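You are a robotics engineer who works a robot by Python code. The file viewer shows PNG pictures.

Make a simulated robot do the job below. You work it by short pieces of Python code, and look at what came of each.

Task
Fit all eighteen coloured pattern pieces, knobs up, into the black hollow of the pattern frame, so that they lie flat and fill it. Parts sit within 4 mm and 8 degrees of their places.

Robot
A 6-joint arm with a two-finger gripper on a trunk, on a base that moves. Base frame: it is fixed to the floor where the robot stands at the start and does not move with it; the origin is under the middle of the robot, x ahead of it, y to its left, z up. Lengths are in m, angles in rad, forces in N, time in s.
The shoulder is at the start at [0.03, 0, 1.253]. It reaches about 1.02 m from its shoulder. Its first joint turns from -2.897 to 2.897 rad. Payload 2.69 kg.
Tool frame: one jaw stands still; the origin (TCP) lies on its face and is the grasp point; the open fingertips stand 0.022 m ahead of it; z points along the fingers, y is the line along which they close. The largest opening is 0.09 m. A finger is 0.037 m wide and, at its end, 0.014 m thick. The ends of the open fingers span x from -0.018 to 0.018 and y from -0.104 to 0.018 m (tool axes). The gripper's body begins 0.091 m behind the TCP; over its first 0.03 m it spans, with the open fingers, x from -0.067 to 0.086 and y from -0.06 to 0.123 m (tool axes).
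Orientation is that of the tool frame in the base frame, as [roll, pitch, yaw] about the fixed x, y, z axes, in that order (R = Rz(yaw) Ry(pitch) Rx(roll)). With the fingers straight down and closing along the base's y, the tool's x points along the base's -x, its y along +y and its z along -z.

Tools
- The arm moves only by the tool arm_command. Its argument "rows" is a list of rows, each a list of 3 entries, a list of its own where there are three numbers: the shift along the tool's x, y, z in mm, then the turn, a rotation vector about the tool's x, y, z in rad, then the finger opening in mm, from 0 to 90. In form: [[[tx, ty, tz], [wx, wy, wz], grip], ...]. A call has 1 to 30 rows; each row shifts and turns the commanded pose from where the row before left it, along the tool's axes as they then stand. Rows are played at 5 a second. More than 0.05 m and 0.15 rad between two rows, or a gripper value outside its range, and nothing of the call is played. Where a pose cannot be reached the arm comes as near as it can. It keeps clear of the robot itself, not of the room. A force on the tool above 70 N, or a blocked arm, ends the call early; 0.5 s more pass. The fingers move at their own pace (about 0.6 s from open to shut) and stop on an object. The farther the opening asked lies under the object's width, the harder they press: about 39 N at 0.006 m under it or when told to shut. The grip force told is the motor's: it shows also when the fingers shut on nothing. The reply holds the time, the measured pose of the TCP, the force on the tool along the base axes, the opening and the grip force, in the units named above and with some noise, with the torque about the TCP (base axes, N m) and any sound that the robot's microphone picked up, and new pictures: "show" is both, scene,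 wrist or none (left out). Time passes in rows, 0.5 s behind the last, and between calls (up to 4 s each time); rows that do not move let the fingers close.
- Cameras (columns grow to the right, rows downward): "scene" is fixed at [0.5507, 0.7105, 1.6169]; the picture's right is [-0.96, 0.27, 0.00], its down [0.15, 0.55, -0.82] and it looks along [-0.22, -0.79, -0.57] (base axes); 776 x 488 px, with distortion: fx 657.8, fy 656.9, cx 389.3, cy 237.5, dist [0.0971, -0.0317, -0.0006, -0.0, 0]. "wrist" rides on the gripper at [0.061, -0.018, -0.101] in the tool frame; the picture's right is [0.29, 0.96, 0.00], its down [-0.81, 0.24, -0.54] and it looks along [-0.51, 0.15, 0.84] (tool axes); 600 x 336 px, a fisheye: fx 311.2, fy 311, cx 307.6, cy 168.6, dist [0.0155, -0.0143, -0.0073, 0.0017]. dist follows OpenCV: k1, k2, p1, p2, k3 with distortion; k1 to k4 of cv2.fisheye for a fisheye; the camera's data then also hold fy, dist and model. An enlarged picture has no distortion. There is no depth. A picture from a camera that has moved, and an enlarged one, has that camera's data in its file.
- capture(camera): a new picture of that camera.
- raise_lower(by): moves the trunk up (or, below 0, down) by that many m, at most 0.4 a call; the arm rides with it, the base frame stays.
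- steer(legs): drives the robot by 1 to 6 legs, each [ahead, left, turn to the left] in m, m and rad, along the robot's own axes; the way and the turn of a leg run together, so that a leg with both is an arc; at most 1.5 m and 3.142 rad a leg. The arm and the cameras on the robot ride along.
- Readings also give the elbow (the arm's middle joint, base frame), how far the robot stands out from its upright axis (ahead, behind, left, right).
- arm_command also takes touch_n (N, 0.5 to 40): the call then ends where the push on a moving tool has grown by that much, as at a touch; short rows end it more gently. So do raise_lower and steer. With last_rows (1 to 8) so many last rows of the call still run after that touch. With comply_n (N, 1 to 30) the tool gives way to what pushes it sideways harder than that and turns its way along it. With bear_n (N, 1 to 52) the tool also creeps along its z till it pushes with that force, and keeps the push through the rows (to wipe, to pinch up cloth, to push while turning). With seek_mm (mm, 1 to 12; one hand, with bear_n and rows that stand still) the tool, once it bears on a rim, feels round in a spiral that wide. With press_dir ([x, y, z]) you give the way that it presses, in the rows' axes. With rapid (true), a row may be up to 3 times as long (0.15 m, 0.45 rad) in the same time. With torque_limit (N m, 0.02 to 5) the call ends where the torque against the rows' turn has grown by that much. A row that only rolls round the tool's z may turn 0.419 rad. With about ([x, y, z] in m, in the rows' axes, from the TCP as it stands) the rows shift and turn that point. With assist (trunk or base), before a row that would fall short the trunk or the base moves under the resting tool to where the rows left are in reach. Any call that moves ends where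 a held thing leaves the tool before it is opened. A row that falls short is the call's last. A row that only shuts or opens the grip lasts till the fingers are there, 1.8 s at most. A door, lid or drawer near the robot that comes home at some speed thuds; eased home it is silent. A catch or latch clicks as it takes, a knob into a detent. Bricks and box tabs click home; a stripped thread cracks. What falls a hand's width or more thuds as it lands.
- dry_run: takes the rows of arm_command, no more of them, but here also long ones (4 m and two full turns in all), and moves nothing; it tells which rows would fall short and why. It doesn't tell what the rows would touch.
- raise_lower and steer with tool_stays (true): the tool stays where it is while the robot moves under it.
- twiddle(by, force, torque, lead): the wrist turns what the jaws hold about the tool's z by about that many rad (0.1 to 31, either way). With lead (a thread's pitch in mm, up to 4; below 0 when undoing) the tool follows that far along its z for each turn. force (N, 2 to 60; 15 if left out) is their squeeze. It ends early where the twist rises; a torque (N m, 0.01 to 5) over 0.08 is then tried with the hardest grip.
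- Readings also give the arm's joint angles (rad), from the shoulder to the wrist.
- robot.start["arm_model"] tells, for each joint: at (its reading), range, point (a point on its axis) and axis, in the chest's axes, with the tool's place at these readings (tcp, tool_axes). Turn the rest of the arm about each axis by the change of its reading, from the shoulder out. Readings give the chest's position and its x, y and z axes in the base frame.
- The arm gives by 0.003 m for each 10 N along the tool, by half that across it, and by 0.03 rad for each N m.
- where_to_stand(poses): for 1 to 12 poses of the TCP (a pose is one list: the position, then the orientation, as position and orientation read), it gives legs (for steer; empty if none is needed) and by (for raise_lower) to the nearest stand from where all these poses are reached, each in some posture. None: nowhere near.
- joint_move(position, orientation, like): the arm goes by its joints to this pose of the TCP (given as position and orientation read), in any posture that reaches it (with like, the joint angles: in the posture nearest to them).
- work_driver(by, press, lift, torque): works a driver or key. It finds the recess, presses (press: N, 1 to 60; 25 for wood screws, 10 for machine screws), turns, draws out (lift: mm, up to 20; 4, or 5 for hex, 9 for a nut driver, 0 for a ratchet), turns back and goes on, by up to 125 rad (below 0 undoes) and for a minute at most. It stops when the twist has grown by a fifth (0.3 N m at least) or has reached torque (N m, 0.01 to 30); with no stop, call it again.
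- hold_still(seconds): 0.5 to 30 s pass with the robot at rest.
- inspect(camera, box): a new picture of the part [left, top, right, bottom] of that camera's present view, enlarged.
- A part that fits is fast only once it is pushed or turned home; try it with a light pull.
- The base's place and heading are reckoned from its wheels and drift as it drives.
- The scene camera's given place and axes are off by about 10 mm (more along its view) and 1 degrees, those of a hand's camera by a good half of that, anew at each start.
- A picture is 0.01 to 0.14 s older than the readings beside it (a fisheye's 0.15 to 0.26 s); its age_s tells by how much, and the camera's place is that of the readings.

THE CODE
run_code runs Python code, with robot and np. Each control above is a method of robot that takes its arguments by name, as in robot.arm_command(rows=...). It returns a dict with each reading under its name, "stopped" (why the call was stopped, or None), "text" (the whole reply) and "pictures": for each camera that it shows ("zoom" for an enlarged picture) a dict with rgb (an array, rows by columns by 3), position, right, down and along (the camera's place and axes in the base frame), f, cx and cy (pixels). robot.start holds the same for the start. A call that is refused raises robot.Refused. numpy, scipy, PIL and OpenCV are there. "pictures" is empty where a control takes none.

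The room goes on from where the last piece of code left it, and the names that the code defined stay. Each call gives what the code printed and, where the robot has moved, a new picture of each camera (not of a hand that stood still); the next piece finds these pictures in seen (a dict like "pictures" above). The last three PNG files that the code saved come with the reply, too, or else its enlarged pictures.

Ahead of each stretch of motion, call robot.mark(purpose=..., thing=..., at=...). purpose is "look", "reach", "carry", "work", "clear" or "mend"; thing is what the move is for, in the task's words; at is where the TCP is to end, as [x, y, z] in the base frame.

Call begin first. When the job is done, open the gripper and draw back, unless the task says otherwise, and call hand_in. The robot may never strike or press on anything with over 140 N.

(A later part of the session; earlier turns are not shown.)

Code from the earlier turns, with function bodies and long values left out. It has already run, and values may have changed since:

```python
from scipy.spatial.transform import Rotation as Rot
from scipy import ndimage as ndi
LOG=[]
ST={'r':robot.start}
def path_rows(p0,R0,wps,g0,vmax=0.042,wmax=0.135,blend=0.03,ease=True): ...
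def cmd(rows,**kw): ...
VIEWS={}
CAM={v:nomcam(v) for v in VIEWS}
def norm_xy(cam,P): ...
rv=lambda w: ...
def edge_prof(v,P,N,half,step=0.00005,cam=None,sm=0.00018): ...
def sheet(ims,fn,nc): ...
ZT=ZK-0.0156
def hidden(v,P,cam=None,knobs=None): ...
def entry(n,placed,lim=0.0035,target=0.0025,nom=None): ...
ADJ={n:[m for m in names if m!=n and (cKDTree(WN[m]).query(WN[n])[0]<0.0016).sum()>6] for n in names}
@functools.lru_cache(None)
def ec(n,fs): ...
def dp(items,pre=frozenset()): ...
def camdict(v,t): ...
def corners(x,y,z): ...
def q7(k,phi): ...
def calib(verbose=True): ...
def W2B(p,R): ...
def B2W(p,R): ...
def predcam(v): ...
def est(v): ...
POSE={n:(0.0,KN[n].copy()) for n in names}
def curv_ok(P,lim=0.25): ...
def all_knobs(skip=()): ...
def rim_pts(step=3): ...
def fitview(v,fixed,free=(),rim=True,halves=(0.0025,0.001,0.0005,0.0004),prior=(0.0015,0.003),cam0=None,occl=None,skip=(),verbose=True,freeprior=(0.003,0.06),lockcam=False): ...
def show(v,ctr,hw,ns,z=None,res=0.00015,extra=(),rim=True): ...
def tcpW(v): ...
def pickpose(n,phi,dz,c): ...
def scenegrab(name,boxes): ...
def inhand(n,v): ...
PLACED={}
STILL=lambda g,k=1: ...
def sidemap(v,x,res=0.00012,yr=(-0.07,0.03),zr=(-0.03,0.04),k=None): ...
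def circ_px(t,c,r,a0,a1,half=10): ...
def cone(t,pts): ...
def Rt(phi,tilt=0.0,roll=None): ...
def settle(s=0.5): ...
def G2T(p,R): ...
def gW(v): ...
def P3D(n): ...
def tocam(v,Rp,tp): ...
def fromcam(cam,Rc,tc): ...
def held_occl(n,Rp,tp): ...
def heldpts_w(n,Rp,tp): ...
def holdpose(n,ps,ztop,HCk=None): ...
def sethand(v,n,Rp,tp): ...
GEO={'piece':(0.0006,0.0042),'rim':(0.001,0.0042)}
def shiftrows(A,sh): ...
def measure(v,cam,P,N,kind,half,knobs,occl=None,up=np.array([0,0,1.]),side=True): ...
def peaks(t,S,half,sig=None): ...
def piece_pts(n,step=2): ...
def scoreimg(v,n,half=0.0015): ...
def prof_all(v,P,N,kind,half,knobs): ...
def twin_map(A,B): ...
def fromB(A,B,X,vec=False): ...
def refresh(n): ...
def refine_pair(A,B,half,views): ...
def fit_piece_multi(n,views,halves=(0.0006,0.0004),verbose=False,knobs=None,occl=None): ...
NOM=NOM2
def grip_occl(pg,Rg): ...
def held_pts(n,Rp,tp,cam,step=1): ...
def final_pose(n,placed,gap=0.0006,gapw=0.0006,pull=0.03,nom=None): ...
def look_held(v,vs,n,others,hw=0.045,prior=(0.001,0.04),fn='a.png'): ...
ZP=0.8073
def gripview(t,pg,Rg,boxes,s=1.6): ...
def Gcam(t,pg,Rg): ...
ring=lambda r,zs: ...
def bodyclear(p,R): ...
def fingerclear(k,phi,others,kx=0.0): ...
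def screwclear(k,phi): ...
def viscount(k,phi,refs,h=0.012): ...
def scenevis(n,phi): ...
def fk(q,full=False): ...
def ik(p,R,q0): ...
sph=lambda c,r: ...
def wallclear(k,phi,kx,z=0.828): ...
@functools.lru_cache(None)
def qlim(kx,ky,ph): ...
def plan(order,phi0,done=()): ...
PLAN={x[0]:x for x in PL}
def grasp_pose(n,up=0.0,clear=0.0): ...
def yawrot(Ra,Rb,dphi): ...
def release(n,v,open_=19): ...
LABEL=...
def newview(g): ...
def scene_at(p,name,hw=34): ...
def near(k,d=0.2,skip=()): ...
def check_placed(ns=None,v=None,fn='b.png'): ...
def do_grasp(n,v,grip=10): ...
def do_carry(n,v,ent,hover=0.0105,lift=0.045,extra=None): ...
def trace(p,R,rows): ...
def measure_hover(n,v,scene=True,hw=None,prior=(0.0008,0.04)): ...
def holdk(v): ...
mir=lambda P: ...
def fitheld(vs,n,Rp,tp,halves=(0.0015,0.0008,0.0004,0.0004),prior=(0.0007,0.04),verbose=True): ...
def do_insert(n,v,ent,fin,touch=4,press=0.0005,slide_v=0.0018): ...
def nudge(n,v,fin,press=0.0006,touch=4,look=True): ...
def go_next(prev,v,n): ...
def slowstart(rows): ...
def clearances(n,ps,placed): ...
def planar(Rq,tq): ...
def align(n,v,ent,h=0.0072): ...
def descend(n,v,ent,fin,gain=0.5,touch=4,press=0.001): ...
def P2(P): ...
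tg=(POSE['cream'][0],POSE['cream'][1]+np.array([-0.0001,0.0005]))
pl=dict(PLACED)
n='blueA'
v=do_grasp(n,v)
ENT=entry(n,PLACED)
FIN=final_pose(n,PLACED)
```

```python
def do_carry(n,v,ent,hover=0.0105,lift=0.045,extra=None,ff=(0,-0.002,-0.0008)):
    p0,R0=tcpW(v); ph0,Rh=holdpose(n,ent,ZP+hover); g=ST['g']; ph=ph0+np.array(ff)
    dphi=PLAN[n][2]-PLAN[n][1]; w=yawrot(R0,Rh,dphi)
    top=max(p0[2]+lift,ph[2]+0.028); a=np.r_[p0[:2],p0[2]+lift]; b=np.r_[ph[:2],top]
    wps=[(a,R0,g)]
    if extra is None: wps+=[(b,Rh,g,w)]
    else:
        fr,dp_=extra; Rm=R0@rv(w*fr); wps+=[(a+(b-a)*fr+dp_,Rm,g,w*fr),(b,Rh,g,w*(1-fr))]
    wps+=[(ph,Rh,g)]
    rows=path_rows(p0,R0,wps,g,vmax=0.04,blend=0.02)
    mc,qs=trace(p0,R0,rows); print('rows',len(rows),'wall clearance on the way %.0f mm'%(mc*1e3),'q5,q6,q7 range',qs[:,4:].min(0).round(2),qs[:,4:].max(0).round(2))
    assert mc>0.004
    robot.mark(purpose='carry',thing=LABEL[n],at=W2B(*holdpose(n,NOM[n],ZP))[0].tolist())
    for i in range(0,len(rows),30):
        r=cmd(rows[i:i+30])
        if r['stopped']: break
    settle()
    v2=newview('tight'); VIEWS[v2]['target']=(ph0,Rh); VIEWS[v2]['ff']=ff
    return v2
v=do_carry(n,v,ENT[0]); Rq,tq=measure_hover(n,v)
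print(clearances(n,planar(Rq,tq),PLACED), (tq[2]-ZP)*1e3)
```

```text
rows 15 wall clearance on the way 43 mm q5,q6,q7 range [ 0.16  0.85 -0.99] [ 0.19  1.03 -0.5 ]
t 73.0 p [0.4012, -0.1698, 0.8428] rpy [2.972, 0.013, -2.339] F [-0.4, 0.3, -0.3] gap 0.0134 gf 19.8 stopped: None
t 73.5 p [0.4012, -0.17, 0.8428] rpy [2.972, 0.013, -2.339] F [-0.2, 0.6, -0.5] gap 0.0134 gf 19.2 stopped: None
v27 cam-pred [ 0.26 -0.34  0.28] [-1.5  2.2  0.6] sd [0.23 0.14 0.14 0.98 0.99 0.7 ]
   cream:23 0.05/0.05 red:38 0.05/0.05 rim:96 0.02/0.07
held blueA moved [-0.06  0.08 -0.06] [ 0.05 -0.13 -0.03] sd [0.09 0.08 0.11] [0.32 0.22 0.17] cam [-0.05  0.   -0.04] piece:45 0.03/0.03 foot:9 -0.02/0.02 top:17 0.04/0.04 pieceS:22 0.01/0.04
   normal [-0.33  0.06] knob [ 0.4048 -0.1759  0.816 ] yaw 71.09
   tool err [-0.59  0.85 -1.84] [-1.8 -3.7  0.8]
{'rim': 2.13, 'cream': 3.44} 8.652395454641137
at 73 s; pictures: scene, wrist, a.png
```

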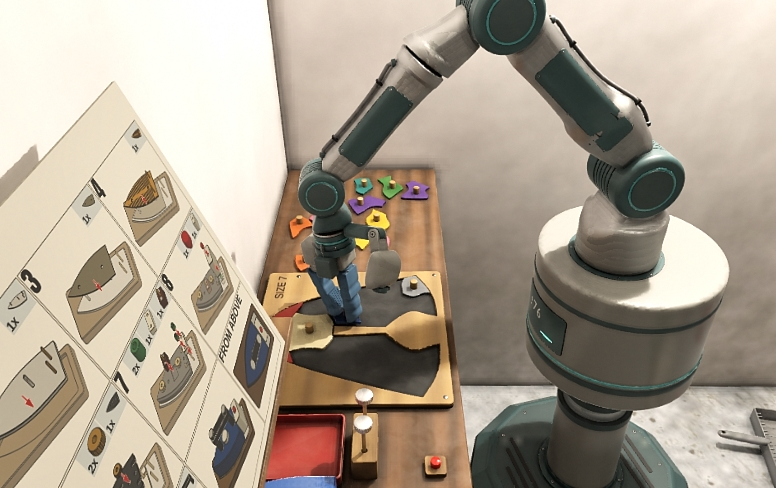

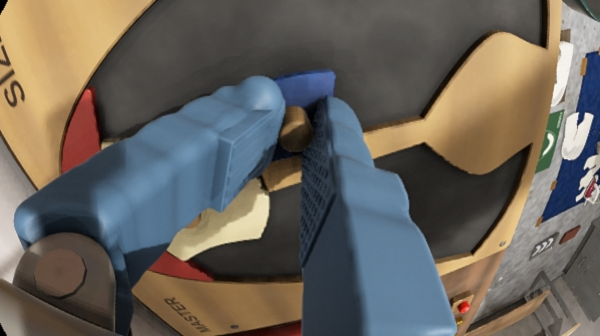

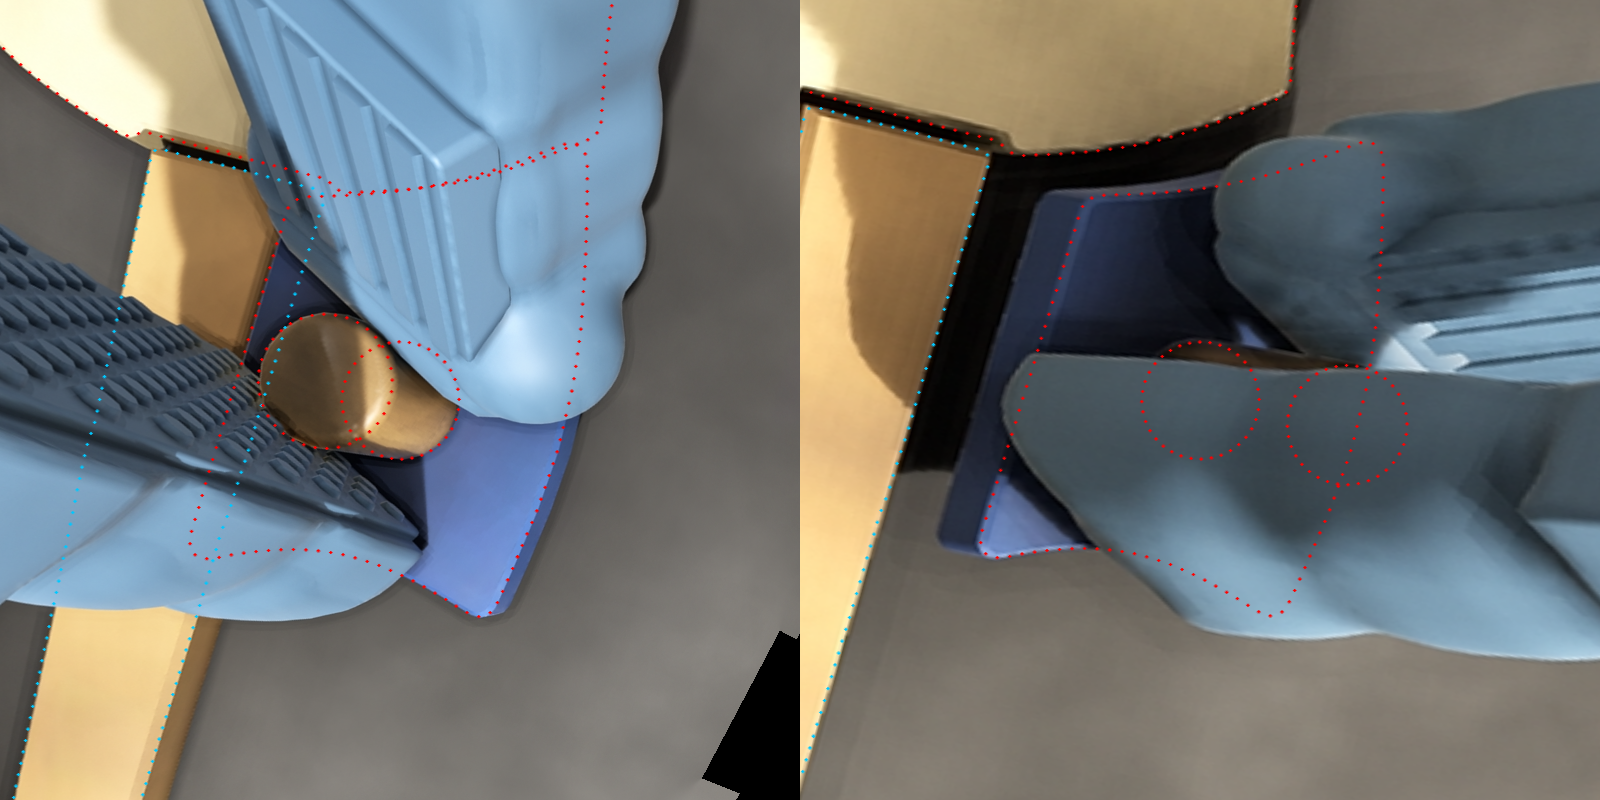

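```python
FIN=final_pose(n,PLACED,gap=0.0007,gapw=0.0006); print(FIN[1:])
v=do_insert(n,v,planar(Rq,tq),FIN[0])
print(clearances(n,POSE[n],PLACED), ((POSE[n][1]-NOM[n][1])*1e3).round(2))
```

```text
(array([ 1.36763954, -0.28449213,  0.0481501 ]), np.float64(0.5372954910374668), np.float64(0.8785403648042539))
t 75.4 p [0.4046, -0.1694, 0.8345] rpy [2.962, 0.009, -2.338] F [-0.4, 0.2, 0.4] gap 0.0134 gf 19.7 stopped: None
t 75.9 p [0.4045, -0.1692, 0.8342] rpy [2.962, 0.009, -2.338] F [-0.6, 0.6, 0.0] gap 0.0134 gf 19.9 stopped: None
v28 cam-pred [ 0.98 -0.36  0.59] [-2.3  2.9  0.1] sd [0.22 0.13 0.13 0.92 1.   0.72]
   cream:22 0.05/0.05 red:34 0.04/0.04 rim:90 0.01/0.08
held blueA moved [ 0.01  0.03 -0.06] [0.08 0.11 0.02] sd [0.09 0.08 0.11] [0.35 0.24 0.18] cam [-0.03  0.01 -0.04] piece:44 0.04/0.04 foot:12 -0.01/0.04 top:16 0.05/0.05 pieceS:21 0.02/0.05
   normal [ 0.36 -0.15] knob [ 0.4072 -0.1755  0.8078] yaw 71.10
   tool err [-0.19 -0.57  1.08] [ 1.4  4.1 -0.9]
   FINAL off aim [-0.28 -0.52] -0.03 deg top above seated level 0.29..0.72 mm
{'rim': 1.12, 'cream': 1.05} [ 1.08 -0.8 ]
at 76 s; pictures: scene, wrist, a.png
```

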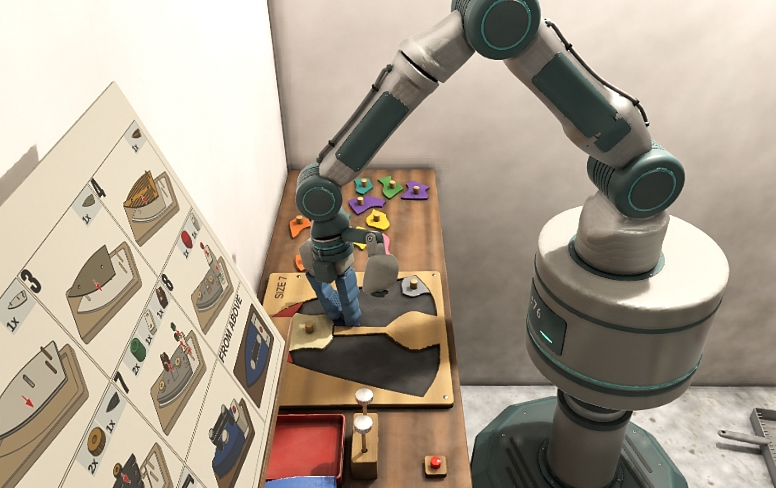

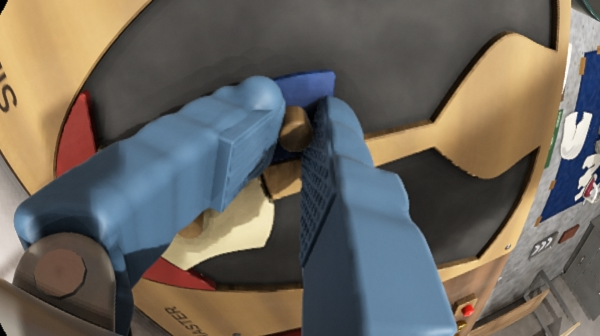

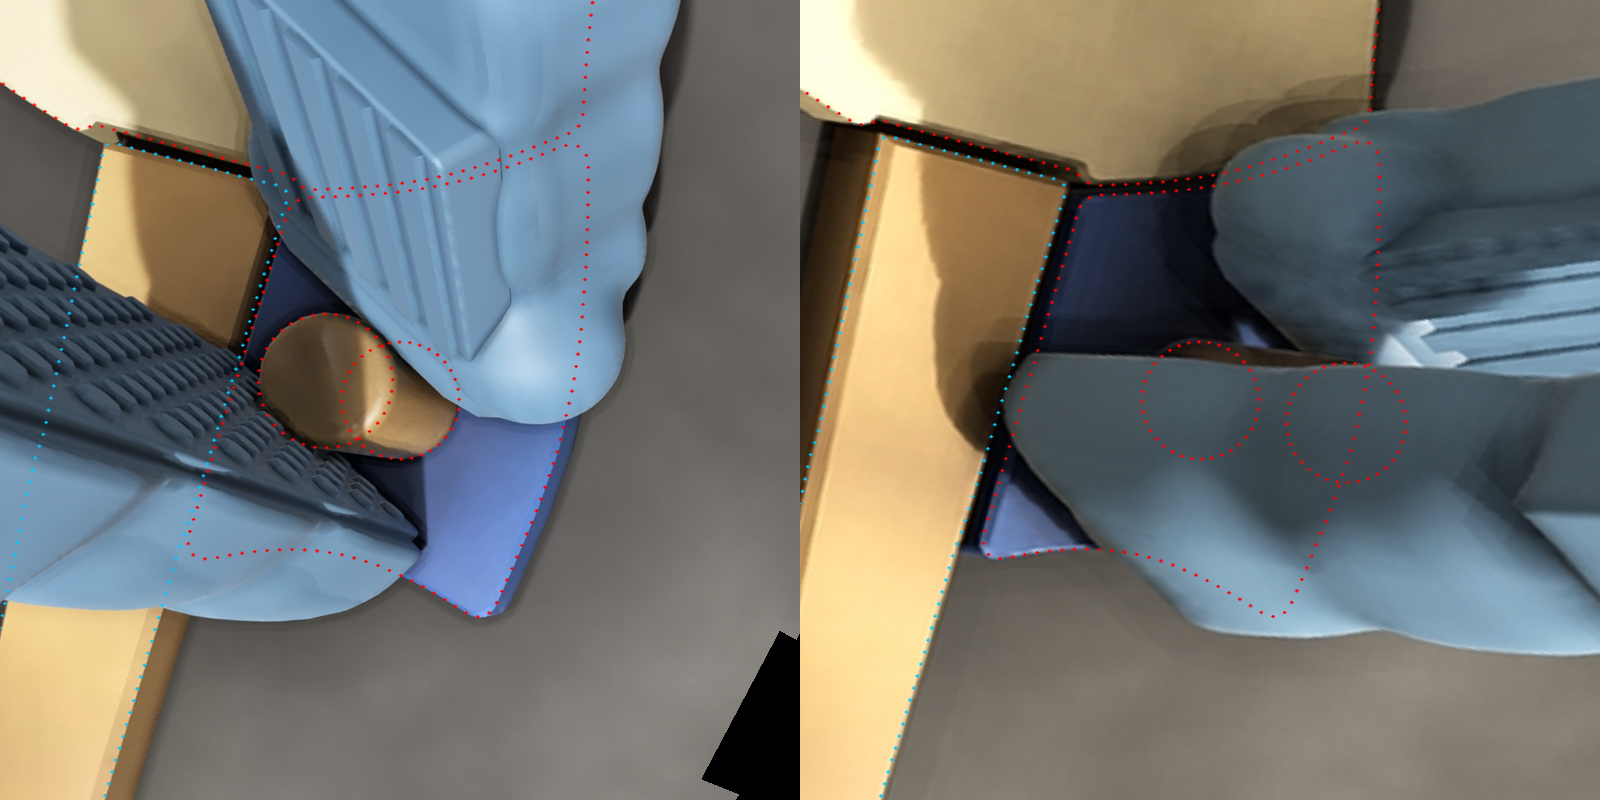

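```python
v=nudge(n,v,(FIN[0][0],FIN[0][1]+np.array([0,0.0002])),press=0.0004)
print(clearances(n,POSE[n],PLACED), ((POSE[n][1]-NOM[n][1])*1e3).round(2))
```

```text
t 76.4 p [0.4041, -0.169, 0.8342] rpy [2.968, 0.013, -2.339] F [0.1, 0.5, -0.5] gap 0.0134 gf 20.2 stopped: None
t 76.9 p [0.4042, -0.169, 0.8341] rpy [2.968, 0.013, -2.339] F [-0.3, -0.1, 0.8] gap 0.0134 gf 20.1 stopped: None
v29 cam-pred [0.86 0.21 0.86] [-1.9  3.3  0.2] sd [0.23 0.13 0.13 0.91 1.01 0.72]
   cream:21 0.05/0.05 red:34 0.05/0.05 rim:91 0.01/0.07
held blueA moved [-0.01  0.03 -0.04] [-0.   -0.05  0.01] sd [0.08 0.08 0.11] [0.34 0.22 0.17] cam [-0.01  0.01 -0.04] piece:44 0.03/0.03 foot:11 -0.02/0.03 top:13 0.04/0.04 pieceS:22 0.02/0.04
   normal [-0.09 -0.03] knob [ 0.4071 -0.1753  0.8078] yaw 71.11
   tool err [-0.42 -0.54  0.86] [ 0.7 -0.8 -0.6]
   FINAL off aim [-0.42 -0.51] -0.02 deg top above seated level 0.41..0.50 mm
{'rim': 0.96, 'cream': 1.18} [ 0.95 -0.6 ]
at 77 s; pictures: scene, wrist, a.png
```

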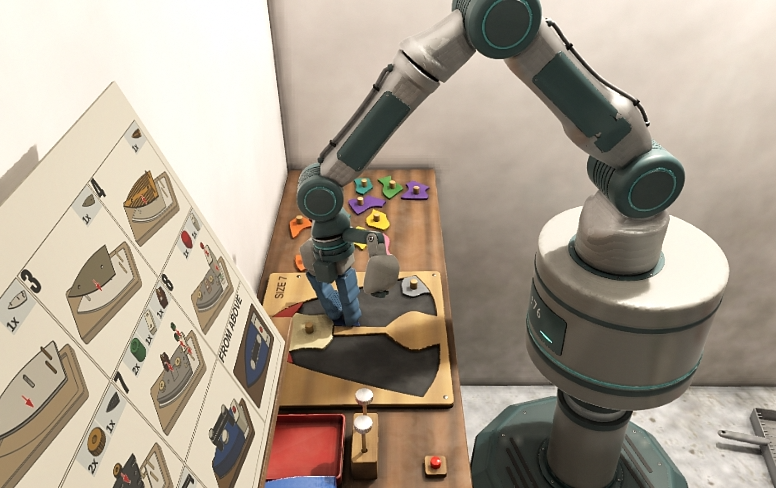

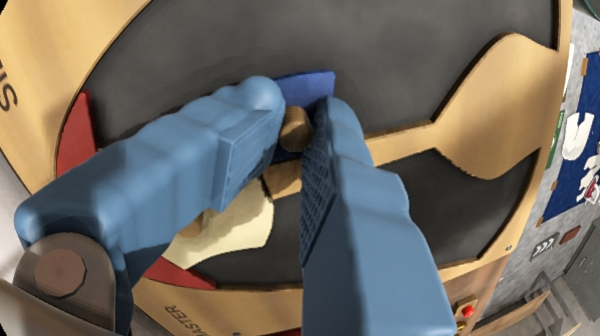

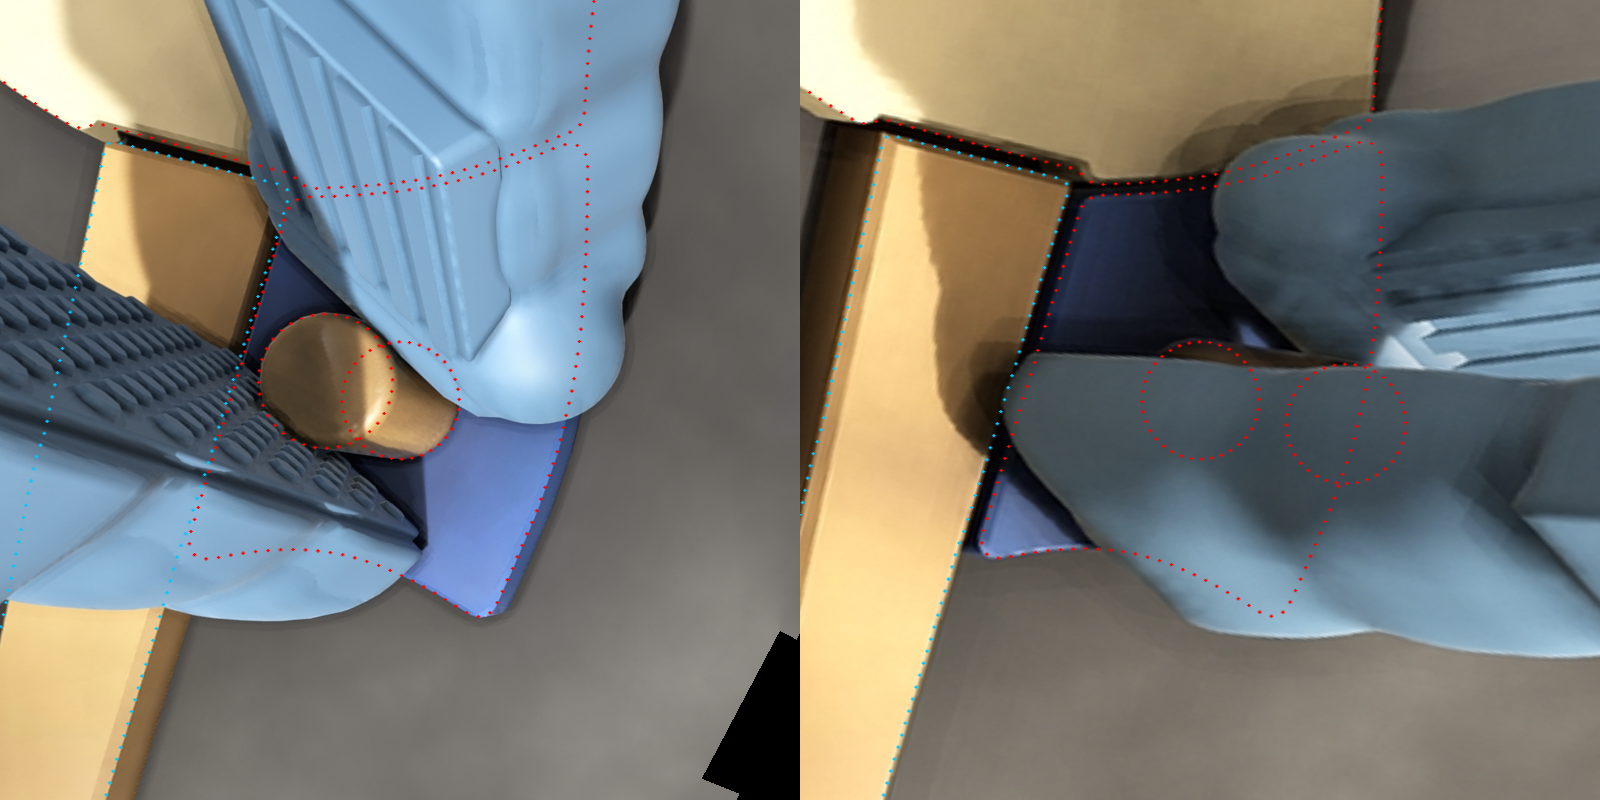

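```python
print(LOG[-1][2].keys())
def PR(r): return np.array(r['position']),Rot.from_euler('xyz',r['orientation']).as_matrix()
prev=None
pc=None
for i,(rows,kw,r) in enumerate(LOG):
    p,R=PR(r)
    if prev is not None:
        p0,R0=prev; pp,RR=p0.copy(),R0.copy()
        for t,w,g in rows: pp=pp+RR@np.array(t)*1e-3; RR=RR@rv(w)
        if pc is None: pc,Rc=p0.copy(),R0.copy()
        for t,w,g in rows: pc=pc+Rc@np.array(t)*1e-3; Rc=Rc@rv(w)
        print(i,len(rows),list(kw),'cmd',((pp-p0)*1e3).round(1),'err',((p-pp)*1e3).round(1),(Rot.from_matrix(R@RR.T).as_rotvec()*1e3).round(1),'| cum',((p-pc)*1e3).round(1),(Rot.from_matrix(R@Rc.T).as_rotvec()*1e3).round(1),'F',np.round(r['force'],1) if 'force' in r else '', r['stopped'])
    prev=(p,R)
```

```text
dict_keys(['stopped', 'text', 'time_s', 'position', 'orientation', 'contact_force', 'wrist_torque', 'finger_gap', 'grip_force', 'joint angles', 'elbow', "joints allow a turn about the tool's z of", 'trunk travel left (down, up)', 'robot x, y, heading', 'stands out', 'chest position', 'chest axes'])
1 7 [] cmd [153.9 101.5 -69.9] err [-1.9  2.  -2.5] [-2.6 -0.5  6.8] | cum [-1.9  2.  -2.5] [-2.6 -0.5  6.8] F  None
2 6 [] cmd [  15.6   -3.7 -126.6] err [0.9 0.  2.7] [ 0.  -3.  -0.8] | cum [-0.9  1.8  0.2] [-2.6 -3.4  6. ] F  None
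3 6 ['touch_n'] cmd [  0.8  -3.3 -27.9] err [0.  0.7 1.5] [ 2.5 -2.3  1.7] | cum [-0.8  2.4  1.7] [-0.1 -5.8  7.7] F  stopped in row 6: the force on the tool changed by as much as was asked; the commanded pose now lies on the row's line, as far along as the tool got
4 2 [] cmd [-0.   0.   0.6] err [-0.9 -1.5  1.6] [-5.6  3.1 -0. ] | cum [-1.7  0.9  3.3] [-5.7 -2.7  7.7] F  None
5 11 [] cmd [-78.3 114.5  16.4] err [  78.9 -114.1   -5.2] [   3.2   -2.3 -293.6] | cum [  76.3 -113.7   -2.7] [  -2.8   -4.2 -285.9] F  stopped in row 3: the held thing left the tool; the commanded pose is now the measured one
6 7 [] cmd [  1.3  -1.1 -11. ] err [-0.9  0.2  3.1] [ 1.  -2.3  2.1] | cum [  75.2 -113.9    0.4] [  -1.5   -6.3 -283.8] F  None
7 4 ['touch_n'] cmd [ 0.3  0.8 -3.9] err [ 1.6  0.7 -1.2] [0. 0. 0.] | cum [  77.  -113.3   -0.8] [  -1.5   -6.3 -283.8] F  None
8 1 [] cmd [0. 0. 0.] err [-0.4 -0.5  0.1] [-1.3 -4.3 -3. ] | cum [  76.6 -113.8   -0.7] [  -2.2  -10.7 -286.8] F  None
9 3 [] cmd [-0.  0. 10.] err [-1.2 -2.1  0.1] [2.  0.3 2. ] | cum [  75.3 -115.9   -0.6] [-2.000e-01 -1.010e+01 -2.848e+02] F  None
10 10 [] cmd [-77.7 113.5   6.2] err [ 1.   3.  -0.4] [ 0.8  6.4 -2.3] | cum [105.  -86.6  -1.9] [  -0.4   -3.6 -287.1] F  None
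11 9 ['touch_n'] cmd [ -0.7  -2.1 -11. ] err [-0.2 -0.9  0.3] [-2.4 -9.5  3.5] | cum [104.2 -87.4  -1.6] [  -1.4  -13.4 -283.6] F  None
12 2 [] cmd [-0.4  0.8  0.6] err [-0.7 -0.5 -0.6] [-0.1  6.7  1.1] | cum [103.7 -87.8  -2.2] [  -2.5   -6.7 -282.5] F  None
13 10 [] cmd [ -39.5 -135.4   33.1] err [ 0.6  1.4 -1.4] [ 0.9 -2.1  0.3] | cum [ 64.8 -80.7  -3.4] [  -1.2   -8.7 -282.2] F  None
14 7 [] cmd [ -0.8   4.2 -39.2] err [-0.4  0.3  1.2] [-3.6  1.8 -2.5] | cum [ 65.9 -80.   -2.2] [  -5.1   -7.5 -284.7] F  None
15 13 [] cmd [293.  185.6  17.1] err [-1.   2.   0.4] [ 0.6 -1.2  4. ] | cum [ 128.7 -152.8   -0.9] [  -4.3   -8.6 -280.7] F  None
16 9 ['touch_n'] cmd [  9.2  -5.6 -12.1] err [ 0.7 -0.8  1.6] [ 4.8 -0.2 -1.4] | cum [ 128.3 -156.4    0.7] [   0.5   -8.2 -282.1] F  None
17 2 ['touch_n'] cmd [ 0.5  0.6 -1.7] err [ 0.7 -0.3 -0.3] [-7.1 -4.1 -1.1] | cum [ 129.1 -156.8    0.5] [  -6.   -13.2 -283.2] F  None
18 2 [] cmd [0.1 0.9 0.5] err [-1.3  2.  -0.5] [-1.8  2.2 -0. ] | cum [ 1.281e+02 -1.548e+02 -1.000e-01] [  -8.1  -11.3 -283.2] F  None
19 15 [] cmd [-336.9 -317.3   21.2] err [-0.8 -1.3 -4.3] [ 4.6  5.6 -1.3] | cum [ 25.  -74.5  -4.7] [  -4.3   -5.1 -284.5] F  None
20 6 [] cmd [  1.4   4.5 -22.6] err [ 0.3 -0.4  1.1] [ 2.6 -1.   0.8] | cum [ 26.7 -75.2  -3.6] [  -1.6   -5.7 -283.7] F  None
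21 15 [] cmd [287.6 327.7  16.4] err [0.6 1.2 3. ] [ 2.5 -5.   0.7] | cum [ 1.304e+02 -1.414e+02  1.000e-01] [   1.6  -10.3 -283. ] F  None
22 3 ['touch_n'] cmd [ 0.4 -2.9 -4.6] err [-1.1 -1.2  0.9] [-1.6  1.8  0.1] | cum [ 128.5 -142.8    1. ] [-2.000e-01 -8.700e+00 -2.829e+02] F  None
23 6 ['touch_n'] cmd [ 0.   0.3 -8.6] err [ 1.8  0.6 -0.3] [-2.4  4.1 -0.7] | cum [ 130.5 -142.2    0.7] [  -3.2   -5.  -283.6] F  None
24 1 ['touch_n'] cmd [-0.2  0.6 -0.5] err [ 0.2 -0.3  0.5] [-0.5 -4.6  1. ] | cum [ 130.8 -142.4    1.2] [  -3.    -9.7 -282.6] F  None
25 2 [] cmd [0.1 0.9 0.6] err [ 1.3 -0.6 -1.7] [-1.   0.1 -0. ] | cum [ 132.4 -143.    -0.4] [  -4.    -9.7 -282.6] F  None
26 16 [] cmd [-151.5 -463.1   19.1] err [-2.7  0.6 -1.7] [7.8 1.8 0.8] | cum [  -5.6 -118.5   -1. ] [   3.5   -6.8 -281.8] F  None
27 6 [] cmd [  2.4   3.2 -24.5] err [ 0.8 -1.3  0.5] [-5.   1.7 -3.3] | cum [  -3.7 -120.2   -0.5] [  -1.7   -5.8 -285.1] F  None
28 15 [] cmd [ 74.2 442.8  16. ] err [-0.9  1.7 -0.4] [-0.8 -4.2 -1.2] | cum [ 122.9 -121.4   -1.6] [  -1.9  -10.1 -286.3] F  None
29 7 ['touch_n'] cmd [ 2.9  0.8 -9.1] err [ 0.5 -0.4  0.8] [3.  4.3 0.4] | cum [ 123.8 -122.6   -0.7] [   0.4   -5.4 -286. ] F  None
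30 2 ['touch_n'] cmd [ 0.1  0.8 -1. ] err [-0.6 -0.4  0.7] [ 1.4 -0.9 -1.6] | cum [ 123.4 -123.    -0. ] [   1.9   -6.1 -287.5] F  None
at 77 s; pictures: none, as the robot has not moved
```

```python
np.set_printoptions(suppress=True,linewidth=200)
pc,Rc=PR(LOG[5][2]); qp=np.array(LOG[5][2]['joint angles'])
for i,(rows,kw,r) in enumerate(LOG):
    if i<=5: continue
    p,R=PR(r); p00=pc.copy()
    for t,w,g in rows: pc=pc+Rc@np.array(t)*1e-3; Rc=Rc@rv(w)
    q=np.array(r['joint angles'])
    print(i,len(rows),'cmd',((pc-p00)*1e3).round(1),'| cum',((p-pc)*1e3).round(1),(Rot.from_matrix(R@Rc.T).as_rotvec()*1e3).round(1),'F',np.round(r['contact_force'],1),'dq',((q-qp)*1e3).round(0), 'chest',np.round(r['chest position'],4))
    qp=q
```

```text
6 7 cmd [  1.3  -1.1 -11. ] | cum [-0.9  0.2  3.1] [ 1.  -2.3  2.1] F [ 0.3 -0.2  0.3] dq [  94.   65.    0. -119.  468.  224. -545.] chest [-0.146  -0.1711  1.2531]
7 4 cmd [ 0.3  0.8 -3.9] | cum [0.7 0.9 1.9] [ 1.  -2.3  2.1] F [ 0.3 -0.2  0.2] dq [-2.  8.  0. -5.  3. -2.  0.] chest [-0.1461 -0.1711  1.2531]
8 1 cmd [0. 0. 0.] | cum [0.3 0.4 2. ] [-0.3 -6.6 -0.9] F [-0.3  0.8  1.7] dq [ 0. -1.  0.  3.  9. -7. -9.] chest [-0.1463 -0.1709  1.2531]
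9 3 cmd [ 0.1  0.  10. ] | cum [-1.  -1.7  2.1] [ 1.7 -6.2  1.1] F [0.1 0.4 0. ] dq [  2. -23.   0.  11.  -9.  11.   7.] chest [-0.1462 -0.171   1.2531]
10 10 cmd [-77.5 113.6   6.5] | cum [-0.2  1.2  1.5] [ 2.5  0.2 -1.1] F [ 0.3  1.1 -0.1] dq [-197.  -79.    0.  309.  260. -184. -377.] chest [-0.1463 -0.1702  1.2531]
11 9 cmd [ -0.7  -2.1 -11. ] | cum [-0.5  0.3  1.8] [ 0.1 -9.3  2.4] F [0.8 0.2 2.8] dq [ -13.   14.    0.   29.  264.  -96. -267.] chest [-0.1485 -0.1699  1.2534]
12 2 cmd [-0.4  0.8  0.6] | cum [-1.1 -0.2  1.2] [-0.  -2.6  3.5] F [-0.8  1.2  2.6] dq [-1.  2.  0.  2. -5.  0.  9.] chest [-0.1486 -0.17    1.2534]
13 10 cmd [ -39.9 -135.2   33.2] | cum [-0.1  1.  -0.3] [ 0.9 -4.7  3.7] F [ 0.  -0.3 -0.5] dq [ 359.  -82.    0.   12. -313.   63.  351.] chest [-0.1469 -0.1704  1.2529]
14 7 cmd [ -1.    4.2 -39.2] | cum [-0.3  1.3  0.9] [-2.7 -2.9  1.3] F [-0.1  0.2  1.1] dq [  -9. -461.    0.   87. -394.  339.  429.] chest [-0.1494 -0.1699  1.0335]
15 13 cmd [293.3 185.2  16.7] | cum [-1.7  3.7  1.7] [-2.1 -4.2  5.3] F [ 0.  -0.4  0.6] dq [-516.  348.    0. -773.  -32.  309.  782.] chest [-0.148  -0.1703  1.0329]
16 9 cmd [  9.1  -5.6 -12.1] | cum [-0.9  2.9  3.3] [ 2.7 -4.4  3.8] F [-1.7 -0.7  0.2] dq [  7.  36.   0. -42. -14.  10.   5.] chest [-0.1479 -0.1703  1.0329]
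17 2 cmd [ 0.5  0.5 -1.8] | cum [-0.2  2.7  3.1] [-4.4 -8.5  2.7] F [-1.9  0.5  3.7] dq [ -7.   0.   0.   6. -12. -14.  11.] chest [-0.1483 -0.1704  1.033 ]
18 2 cmd [0.1 0.9 0.5] | cum [-1.5  4.6  2.5] [-6.2 -6.3  2.7] F [-0.4 -1.4  4.1] dq [-4.  0.  0. -4. -2.  2.  5.] chest [-0.1483 -0.1704  1.0329]
19 15 cmd [-337.6 -316.5   21.4] | cum [-1.6  2.5 -1.9] [-1.6 -0.7  1.4] F [0.7 0.  0.6] dq [ 814. -344.    0.  630.   -8. -150. -845.] chest [-0.1495 -0.1705  1.0343]
20 6 cmd [  1.4   4.5 -22.6] | cum [-1.3  2.1 -0.8] [ 1.  -1.7  2.2] F [-1.  -1.4  1.4] dq [ -7.  44.   0.  11.  17. -51. -17.] chest [-0.1496 -0.1705  1.0343]
21 15 cmd [288.4 327.1  15.6] | cum [-1.5  3.9  3. ] [ 3.5 -6.7  3. ] F [0.4 0.4 0.4] dq [-814.  182.    0. -438.   49.  124.  789.] chest [-0.1477 -0.1695  1.0336]
22 3 cmd [ 0.3 -3.  -4.6] | cum [-2.5  2.8  3.8] [ 1.9 -4.9  3. ] F [-0.8  0.3 -0.2] dq [ 6. 10.  0. -7. -7.  5.  0.] chest [-0.1478 -0.1695  1.0336]
23 6 cmd [-0.   0.3 -8.6] | cum [-0.7  3.3  3.6] [-0.4 -0.7  2.4] F [-2.4 -0.8  0.4] dq [ 0. 16.  0. -6.  2. -8. -2.] chest [-0.1481 -0.1695  1.0337]
24 1 cmd [-0.2  0.6 -0.5] | cum [-0.5  3.1  4.1] [-0.9 -5.4  3.3] F [-3.  -1.1  3.4] dq [ -4.  -4.   0.   7.  -2. -13.   2.] chest [-0.1482 -0.1697  1.0337]
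25 2 cmd [0.1 0.9 0.6] | cum [0.8 2.5 2.4] [-1.9 -5.3  3.3] F [0.1 0.  0.6] dq [-2.  0.  0. -1.  0.  2.  1.] chest [-0.1476 -0.1694  1.0336]
26 16 cmd [-153.  -462.6   19. ] | cum [-0.4  2.6  0.8] [ 5.9 -3.5  4.1] F [ 0.1 -0.2 -0.4] dq [ 807.   79.    0. -217.  -52.  213. -378.] chest [-0.1488 -0.1714  1.0338]
27 6 cmd [  2.3   3.  -24.6] | cum [0.4 1.5 1.3] [ 0.9 -1.8  0.8] F [-0.2 -1.3  2.9] dq [ -7.  36.   0.   5.   0. -45.   5.] chest [-0.1489 -0.1715  1.0338]
28 15 cmd [ 74.6 442.7  15.4] | cum [-0.9  3.3  1.5] [ 0.  -6.  -0.4] F [-0.4  0.3 -0.3] dq [-786. -211.    0.  379.  -30. -119. -459.] chest [-0.148  -0.1694  1.0342]
29 7 cmd [ 2.8  0.8 -9.1] | cum [-0.2  2.8  2.3] [ 3.1 -1.7 -0. ] F [-0.4  0.2  0.4] dq [  2.  23.   0. -16.   2.   4.   0.] chest [-0.1479 -0.1694  1.0342]
30 2 cmd [ 0.1  0.8 -1. ] | cum [-0.9  2.4  3. ] [ 4.4 -2.6 -1.6] F [ 0.1  0.5 -0.5] dq [ -2.  -4.   0.   9.   0. -13.   0.] chest [-0.148  -0.1693  1.0342]
at 77 s; pictures: none, as the robot has not moved
```

```python
RELS={}
def step_next(prev,v,n):
    R0=tcpW(v)[1]; before=POSE[prev]
    v=go_next(prev,v,n)
    check_placed(ns=[prev]+[m for m in PLACED if m in ADJ[prev] and m!='red'],v=v)
    d=np.r_[POSE[prev][1]-before[1],0]; RELS[prev]=(R0.T@d*1e3)[:2]; print('release shift in tool x,y',RELS[prev].round(2), clearances(prev,POSE[prev],{m:PLACED[m] for m in PLACED if m!=prev}))
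    sheet([show(v,POSE[n][1],0.05,[m for m in near(POSE[n][1]) if m!=prev],z=ZT,res=0.05/350,rim=False), show('scene_f',POSE[prev][1],0.08,list(PLACED),z=ZP,res=0.08/350)],'a.png',2)
    return v
v=step_next('blueA',v,'blueB'); n='blueB'
```

```text
t 77.8 p [0.4029, -0.1698, 0.8341] rpy [2.966, 0.011, -2.339] F [-0.6, -0.1, 0.7] gap 0.0192 gf 0.0 stopped: None
rows 9 detour 0 wall clearance 68 q5,q6,q7 [ 0.08  0.86 -1.26] [ 0.16  0.98 -0.97]
t 80.0 p [0.3812, -0.3733, 0.8529] rpy [2.964, 0.005, -2.357] F [-0.2, -0.2, 0.7] gap 0.0192 gf 0.0 stopped: None
t 80.5 p [0.3812, -0.3734, 0.8531] rpy [2.966, 0.005, -2.357] F [0.1, 0.1, -0.5] gap 0.0192 gf 0.1 stopped: None
v30 cam-pred [ 0.72 -0.97  0.34] [-0.3 -0.3  0.5] sd [0.14 0.08 0.05 0.5  0.85 0.27]
   tealB:47 0.10/0.10 orangeA:70 0.05/0.07 greyA:134 0.03/0.03 yellowB:49 -0.01/0.01 pinkB:83 0.02/0.02 orangeB:11 0.23/0.23 blueB:37 0.01/0.05 greyB:15 -0.00/0.03 rim:15 0.06/0.08
he [ 0.0577 -0.0188 -0.1023] [-4.6  1.4 10.5] Y [-2.5  2.2  1.4  1.   1.6 -4.4 -2. ] rms [0.45 0.51 0.46 1.13 1.08 0.79]
reach err [ 1.92  0.38 -0.45] [ 1.8 -3.3  0.8]
blueA moved [0.07 1.34] -0.58 deg w 108 mad 0.09
      off nominal [1.02 0.74] -0.49 deg
cream moved [ 0.08 -0.04] 0.13 deg w 244 mad 0.03
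      off nominal [1.29 0.2 ] -0.08 deg
release shift in tool x,y [-1.01  0.86] {'rim': -0.45, 'cream': 1.1}
at 81 s; pictures: scene, wrist, a.png
```

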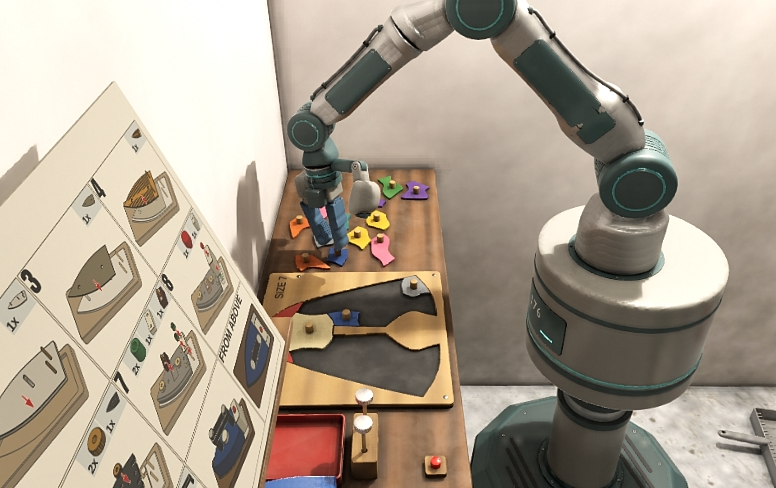

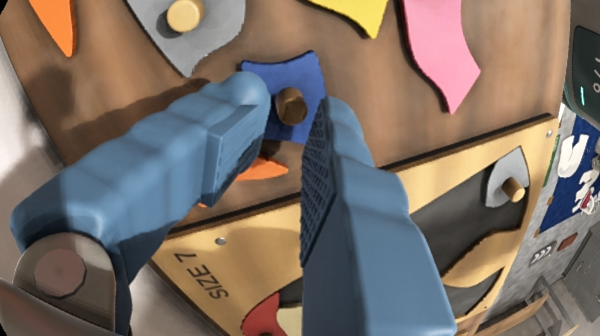

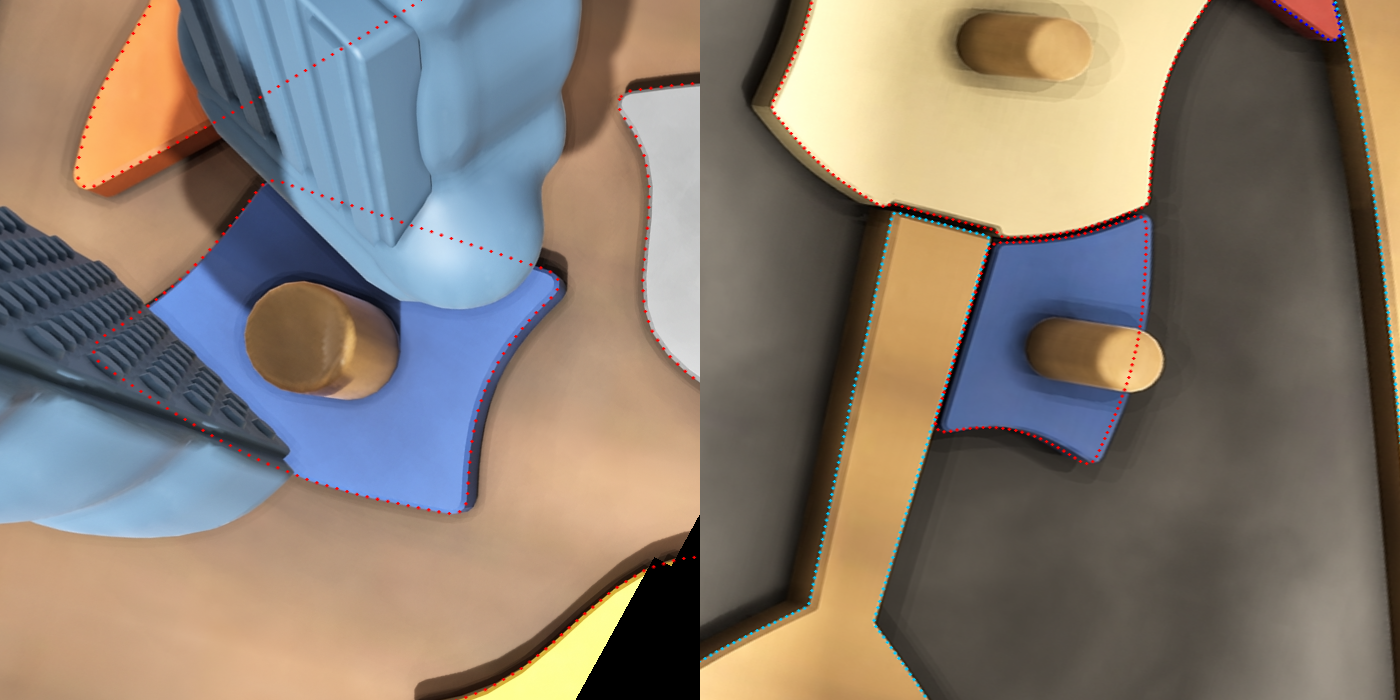

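```python
sheet([show('scene_f',POSE['blueA'][1],0.04,list(PLACED),z=ZP,res=0.04/400)],'a.png',1)
```

```text
at 81 s; pictures: a.png
```

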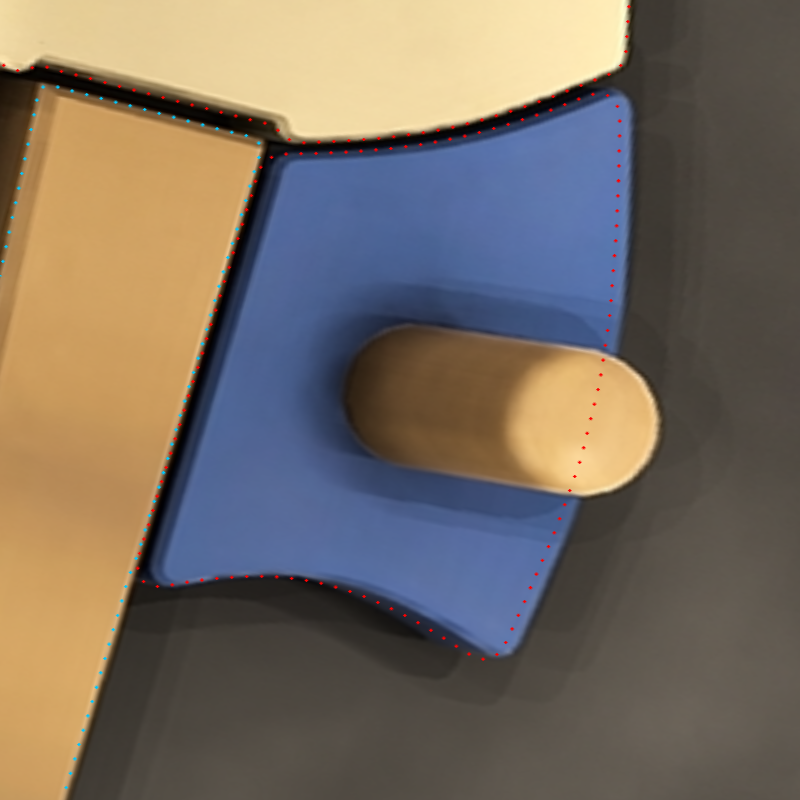

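```python
measure_old=measure
def measure(v,cam,P,N,kind,half,knobs,occl=None,up=np.array([0,0,1.]),side=True):
    q=(P-cam[0])@cam[1]; vis=q[:,2]>0.02
    vis&=~hidden(v,P,cam,knobs)&~hidden(v,P-N*0.0015,cam,knobs)&~hidden(v,P+N*0.0008,cam,knobs)
    if v.startswith('scene'):
        uv=norm_xy(cam,P)*657.8+[389.3,237.5]; vis&=~((uv[:,0]<295)&(uv[:,1]>315))
    if occl is not None: vis&=~occl(P,cam)
    idx=np.nonzero(vis)[0]
    if len(idx)<3: return None
    b,hs=GEO[kind]; d=P[idx]-cam[0]; tn=(d*N[idx]).sum(1)/np.abs(d@up)
    step=0.00005; ext=half+0.0032
    t,c,g,ok=edge_prof(v,P[idx],N[idx],ext,step=step,cam=cam,sm=0.00009)
    if ok.sum()<3: return None
    idx,c,g,tn=idx[ok],c[ok],g[ok],tn[ok]
    t1=-b*(1-np.minimum(tn,1)); t3=-hs*np.minimum(tn,0)
    ch=lambda a:a/np.maximum(np.linalg.norm(a,axis=-1,keepdims=True),1)
    ci=c[:,:8].mean(1)
    if kind=='rim': good=(ci[:,0]>60)&(ci[:,2]<0.88*ci[:,0])&(ci[:,1]>0.66*ci[:,0])
    else: good=np.linalg.norm(ch(ci)-ch(np.median(ci,0)),axis=1)<0.13
    f=np.sqrt(g/np.maximum(np.linalg.norm(ci,axis=1),60)[:,None]+0.02)-np.sqrt(0.02)
    s1,s3=t1/step,t3/step
    w1=np.clip((-t1-0.00015)/0.0002,0,1)[:,None]; w3=(np.clip((t3-0.00025)/0.0002,0,1)*(t3<0.0025)*side)[:,None]
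    mi=ndi.maximum_filter1d(f,17,axis=1,mode='nearest'); mo=ndi.maximum_filter1d(f,7,axis=1,mode='nearest')
    S=f+0.8*w1*shiftrows(f,s1)+0.5*w3*shiftrows(f,s3)-0.9*shiftrows(mi,s1-15)-0.35*(tn>-0.02)[:,None]*shiftrows(mo,np.full(len(f),10.))
    # no edge beyond a dark gap: brightness has dipped and rises again
    br=np.linalg.norm(c,axis=2)/np.maximum(np.linalg.norm(ci,axis=1),30)[:,None]; cm=np.minimum.accumulate(br,axis=1)
    sh=lambda a,k:shiftrows(a,np.full(len(a),float(k)))
    dip=np.clip((0.6-sh(cm,-2))/0.2,0,1); rise=np.clip((sh(br,4)-sh(br,-4))/0.08,0,1)
    S=S*(1-dip*rise)*np.clip((sh(cm,-7)-0.12)/0.15,0,1)
    k=np.abs(t)<=half+0.0003
    return idx,t[k],np.maximum(S[:,k],0)*good[:,None]
keep=dict(POSE)
for m in ['blueA','cream','greyB']:
    fit_piece_multi(m,[('scene_f',1)],halves=(0.0016,0.0008,0.0005),verbose=True,occl=grip_occl(*gW(v)))
    print('      off nominal',((POSE[m][1]-NOM[m][1])*1e3).round(2),'%.2f deg'%((np.degrees(POSE[m][0]-NOM[m][0])+180)%360-180))
sheet([show('scene_f',POSE['blueA'][1],0.04,list(PLACED),z=ZP,res=0.04/400)],'a.png',1)
for u in ['v27','v29']:
    c0=CAM[u]; cv_=VIEWS[u]['cov']
    fitview(u,['cream','red'],skip=['blueA'],prior=(0.0015,0.003)); print('   vs before',((CAM[u][0]-c0[0])*1e3).round(2)); CAM[u]=c0; VIEWS[u]['cov']=cv_
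```

```text
blueA moved [ 0.19 -1.51] 0.45 deg w 186 mad 0.03
      off nominal [ 1.21 -0.77] -0.04 deg
cream moved [ 0. -0.] 0.00 deg w 246 mad 0.03
      off nominal [1.29 0.2 ] -0.08 deg
greyB moved [-0.02 -0.03] -0.04 deg w 222 mad 0.06
      off nominal [-0.36 -0.36] 0.26 deg
v27 cam-pred [-0.07 -0.11  0.31] [-1.2  2.2  0.6] sd [0.24 0.15 0.14 1.01 1.04 0.7 ]
   cream:20 0.09/0.09 red:37 0.04/0.04 rim:97 0.02/0.07
   vs before [0.1  0.02 0.07]
v29 cam-pred [0.51 0.43 0.87] [-1.5  3.3  0.1] sd [0.23 0.12 0.13 0.9  1.01 0.72]
   cream:19 0.08/0.08 red:34 0.05/0.05 rim:95 0.02/0.07
   vs before [0.05 0.01 0.04]
at 81 s; pictures: a.png
```

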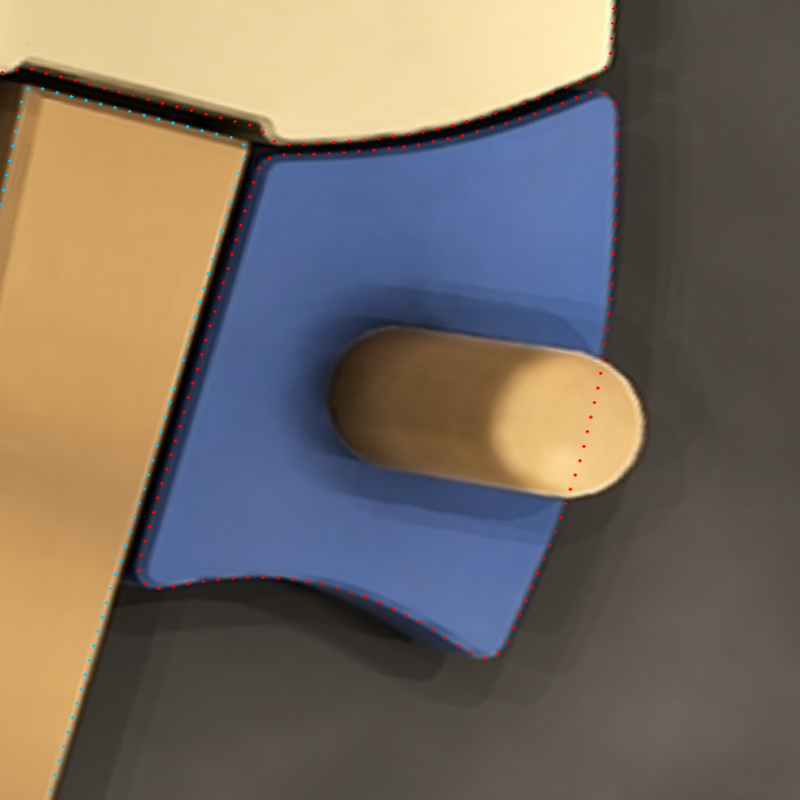

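```python
for m in ['blueA','cream','greyB']: PLACED[m]=POSE[m]
v=do_grasp(n,v)
ENT=entry(n,PLACED); FIN=final_pose(n,PLACED); print(ENT[1:],FIN[1:])
```

```text
t 82.2 p [0.3775, -0.3727, 0.8281] rpy [2.966, -0.001, -2.354] F [-0.6, 1.0, 1.0] gap 0.0132 gf 21.4 stopped: None
t 82.7 p [0.3775, -0.3727, 0.8281] rpy [2.966, -0.001, -2.354] F [-0.8, 0.2, 1.5] gap 0.0132 gf 21.5 stopped: None
v31 cam-pred [ 0.43 -0.38 -0.02] [ 0.5 -1.4 -0.5] sd [0.13 0.08 0.05 0.6  0.87 0.32]
   tealB:41 0.04/0.04 orangeA:51 0.02/0.04 greyA:141 0.03/0.04 yellowB:56 -0.01/0.02 pinkB:65 0.02/0.03 orangeB:7 0.04/0.04 greyB:9 -0.01/0.03 rim:2 -0.02/0.04
held blueB moved [0.13 0.63 0.15] [0.08 0.66 0.27] sd [0.06 0.08 0.1 ] [0.26 0.26 0.15] cam [-0.02 -0.01  0.  ] piece:47 -0.02/0.03 foot:13 0.06/0.06 top:16 -0.01/0.04 pieceS:30 -0.00/0.03
   foot [-1.43 -4.14 26.11] normal in level frame [-0.41 -0.52] z 0.8016 tool err [-0.17 -1.11  0.19]
(np.float64(2.7749812742457953), np.float64(0.5519319765705609), array([ 0.08261989,  2.15299767, -0.12239679])) (array([ 1.02011493, -0.35937286, -0.05362486]), np.float64(0.45895724644812924), np.float64(1.0458014699780185))
at 83 s; pictures: scene, wrist, a.png
```

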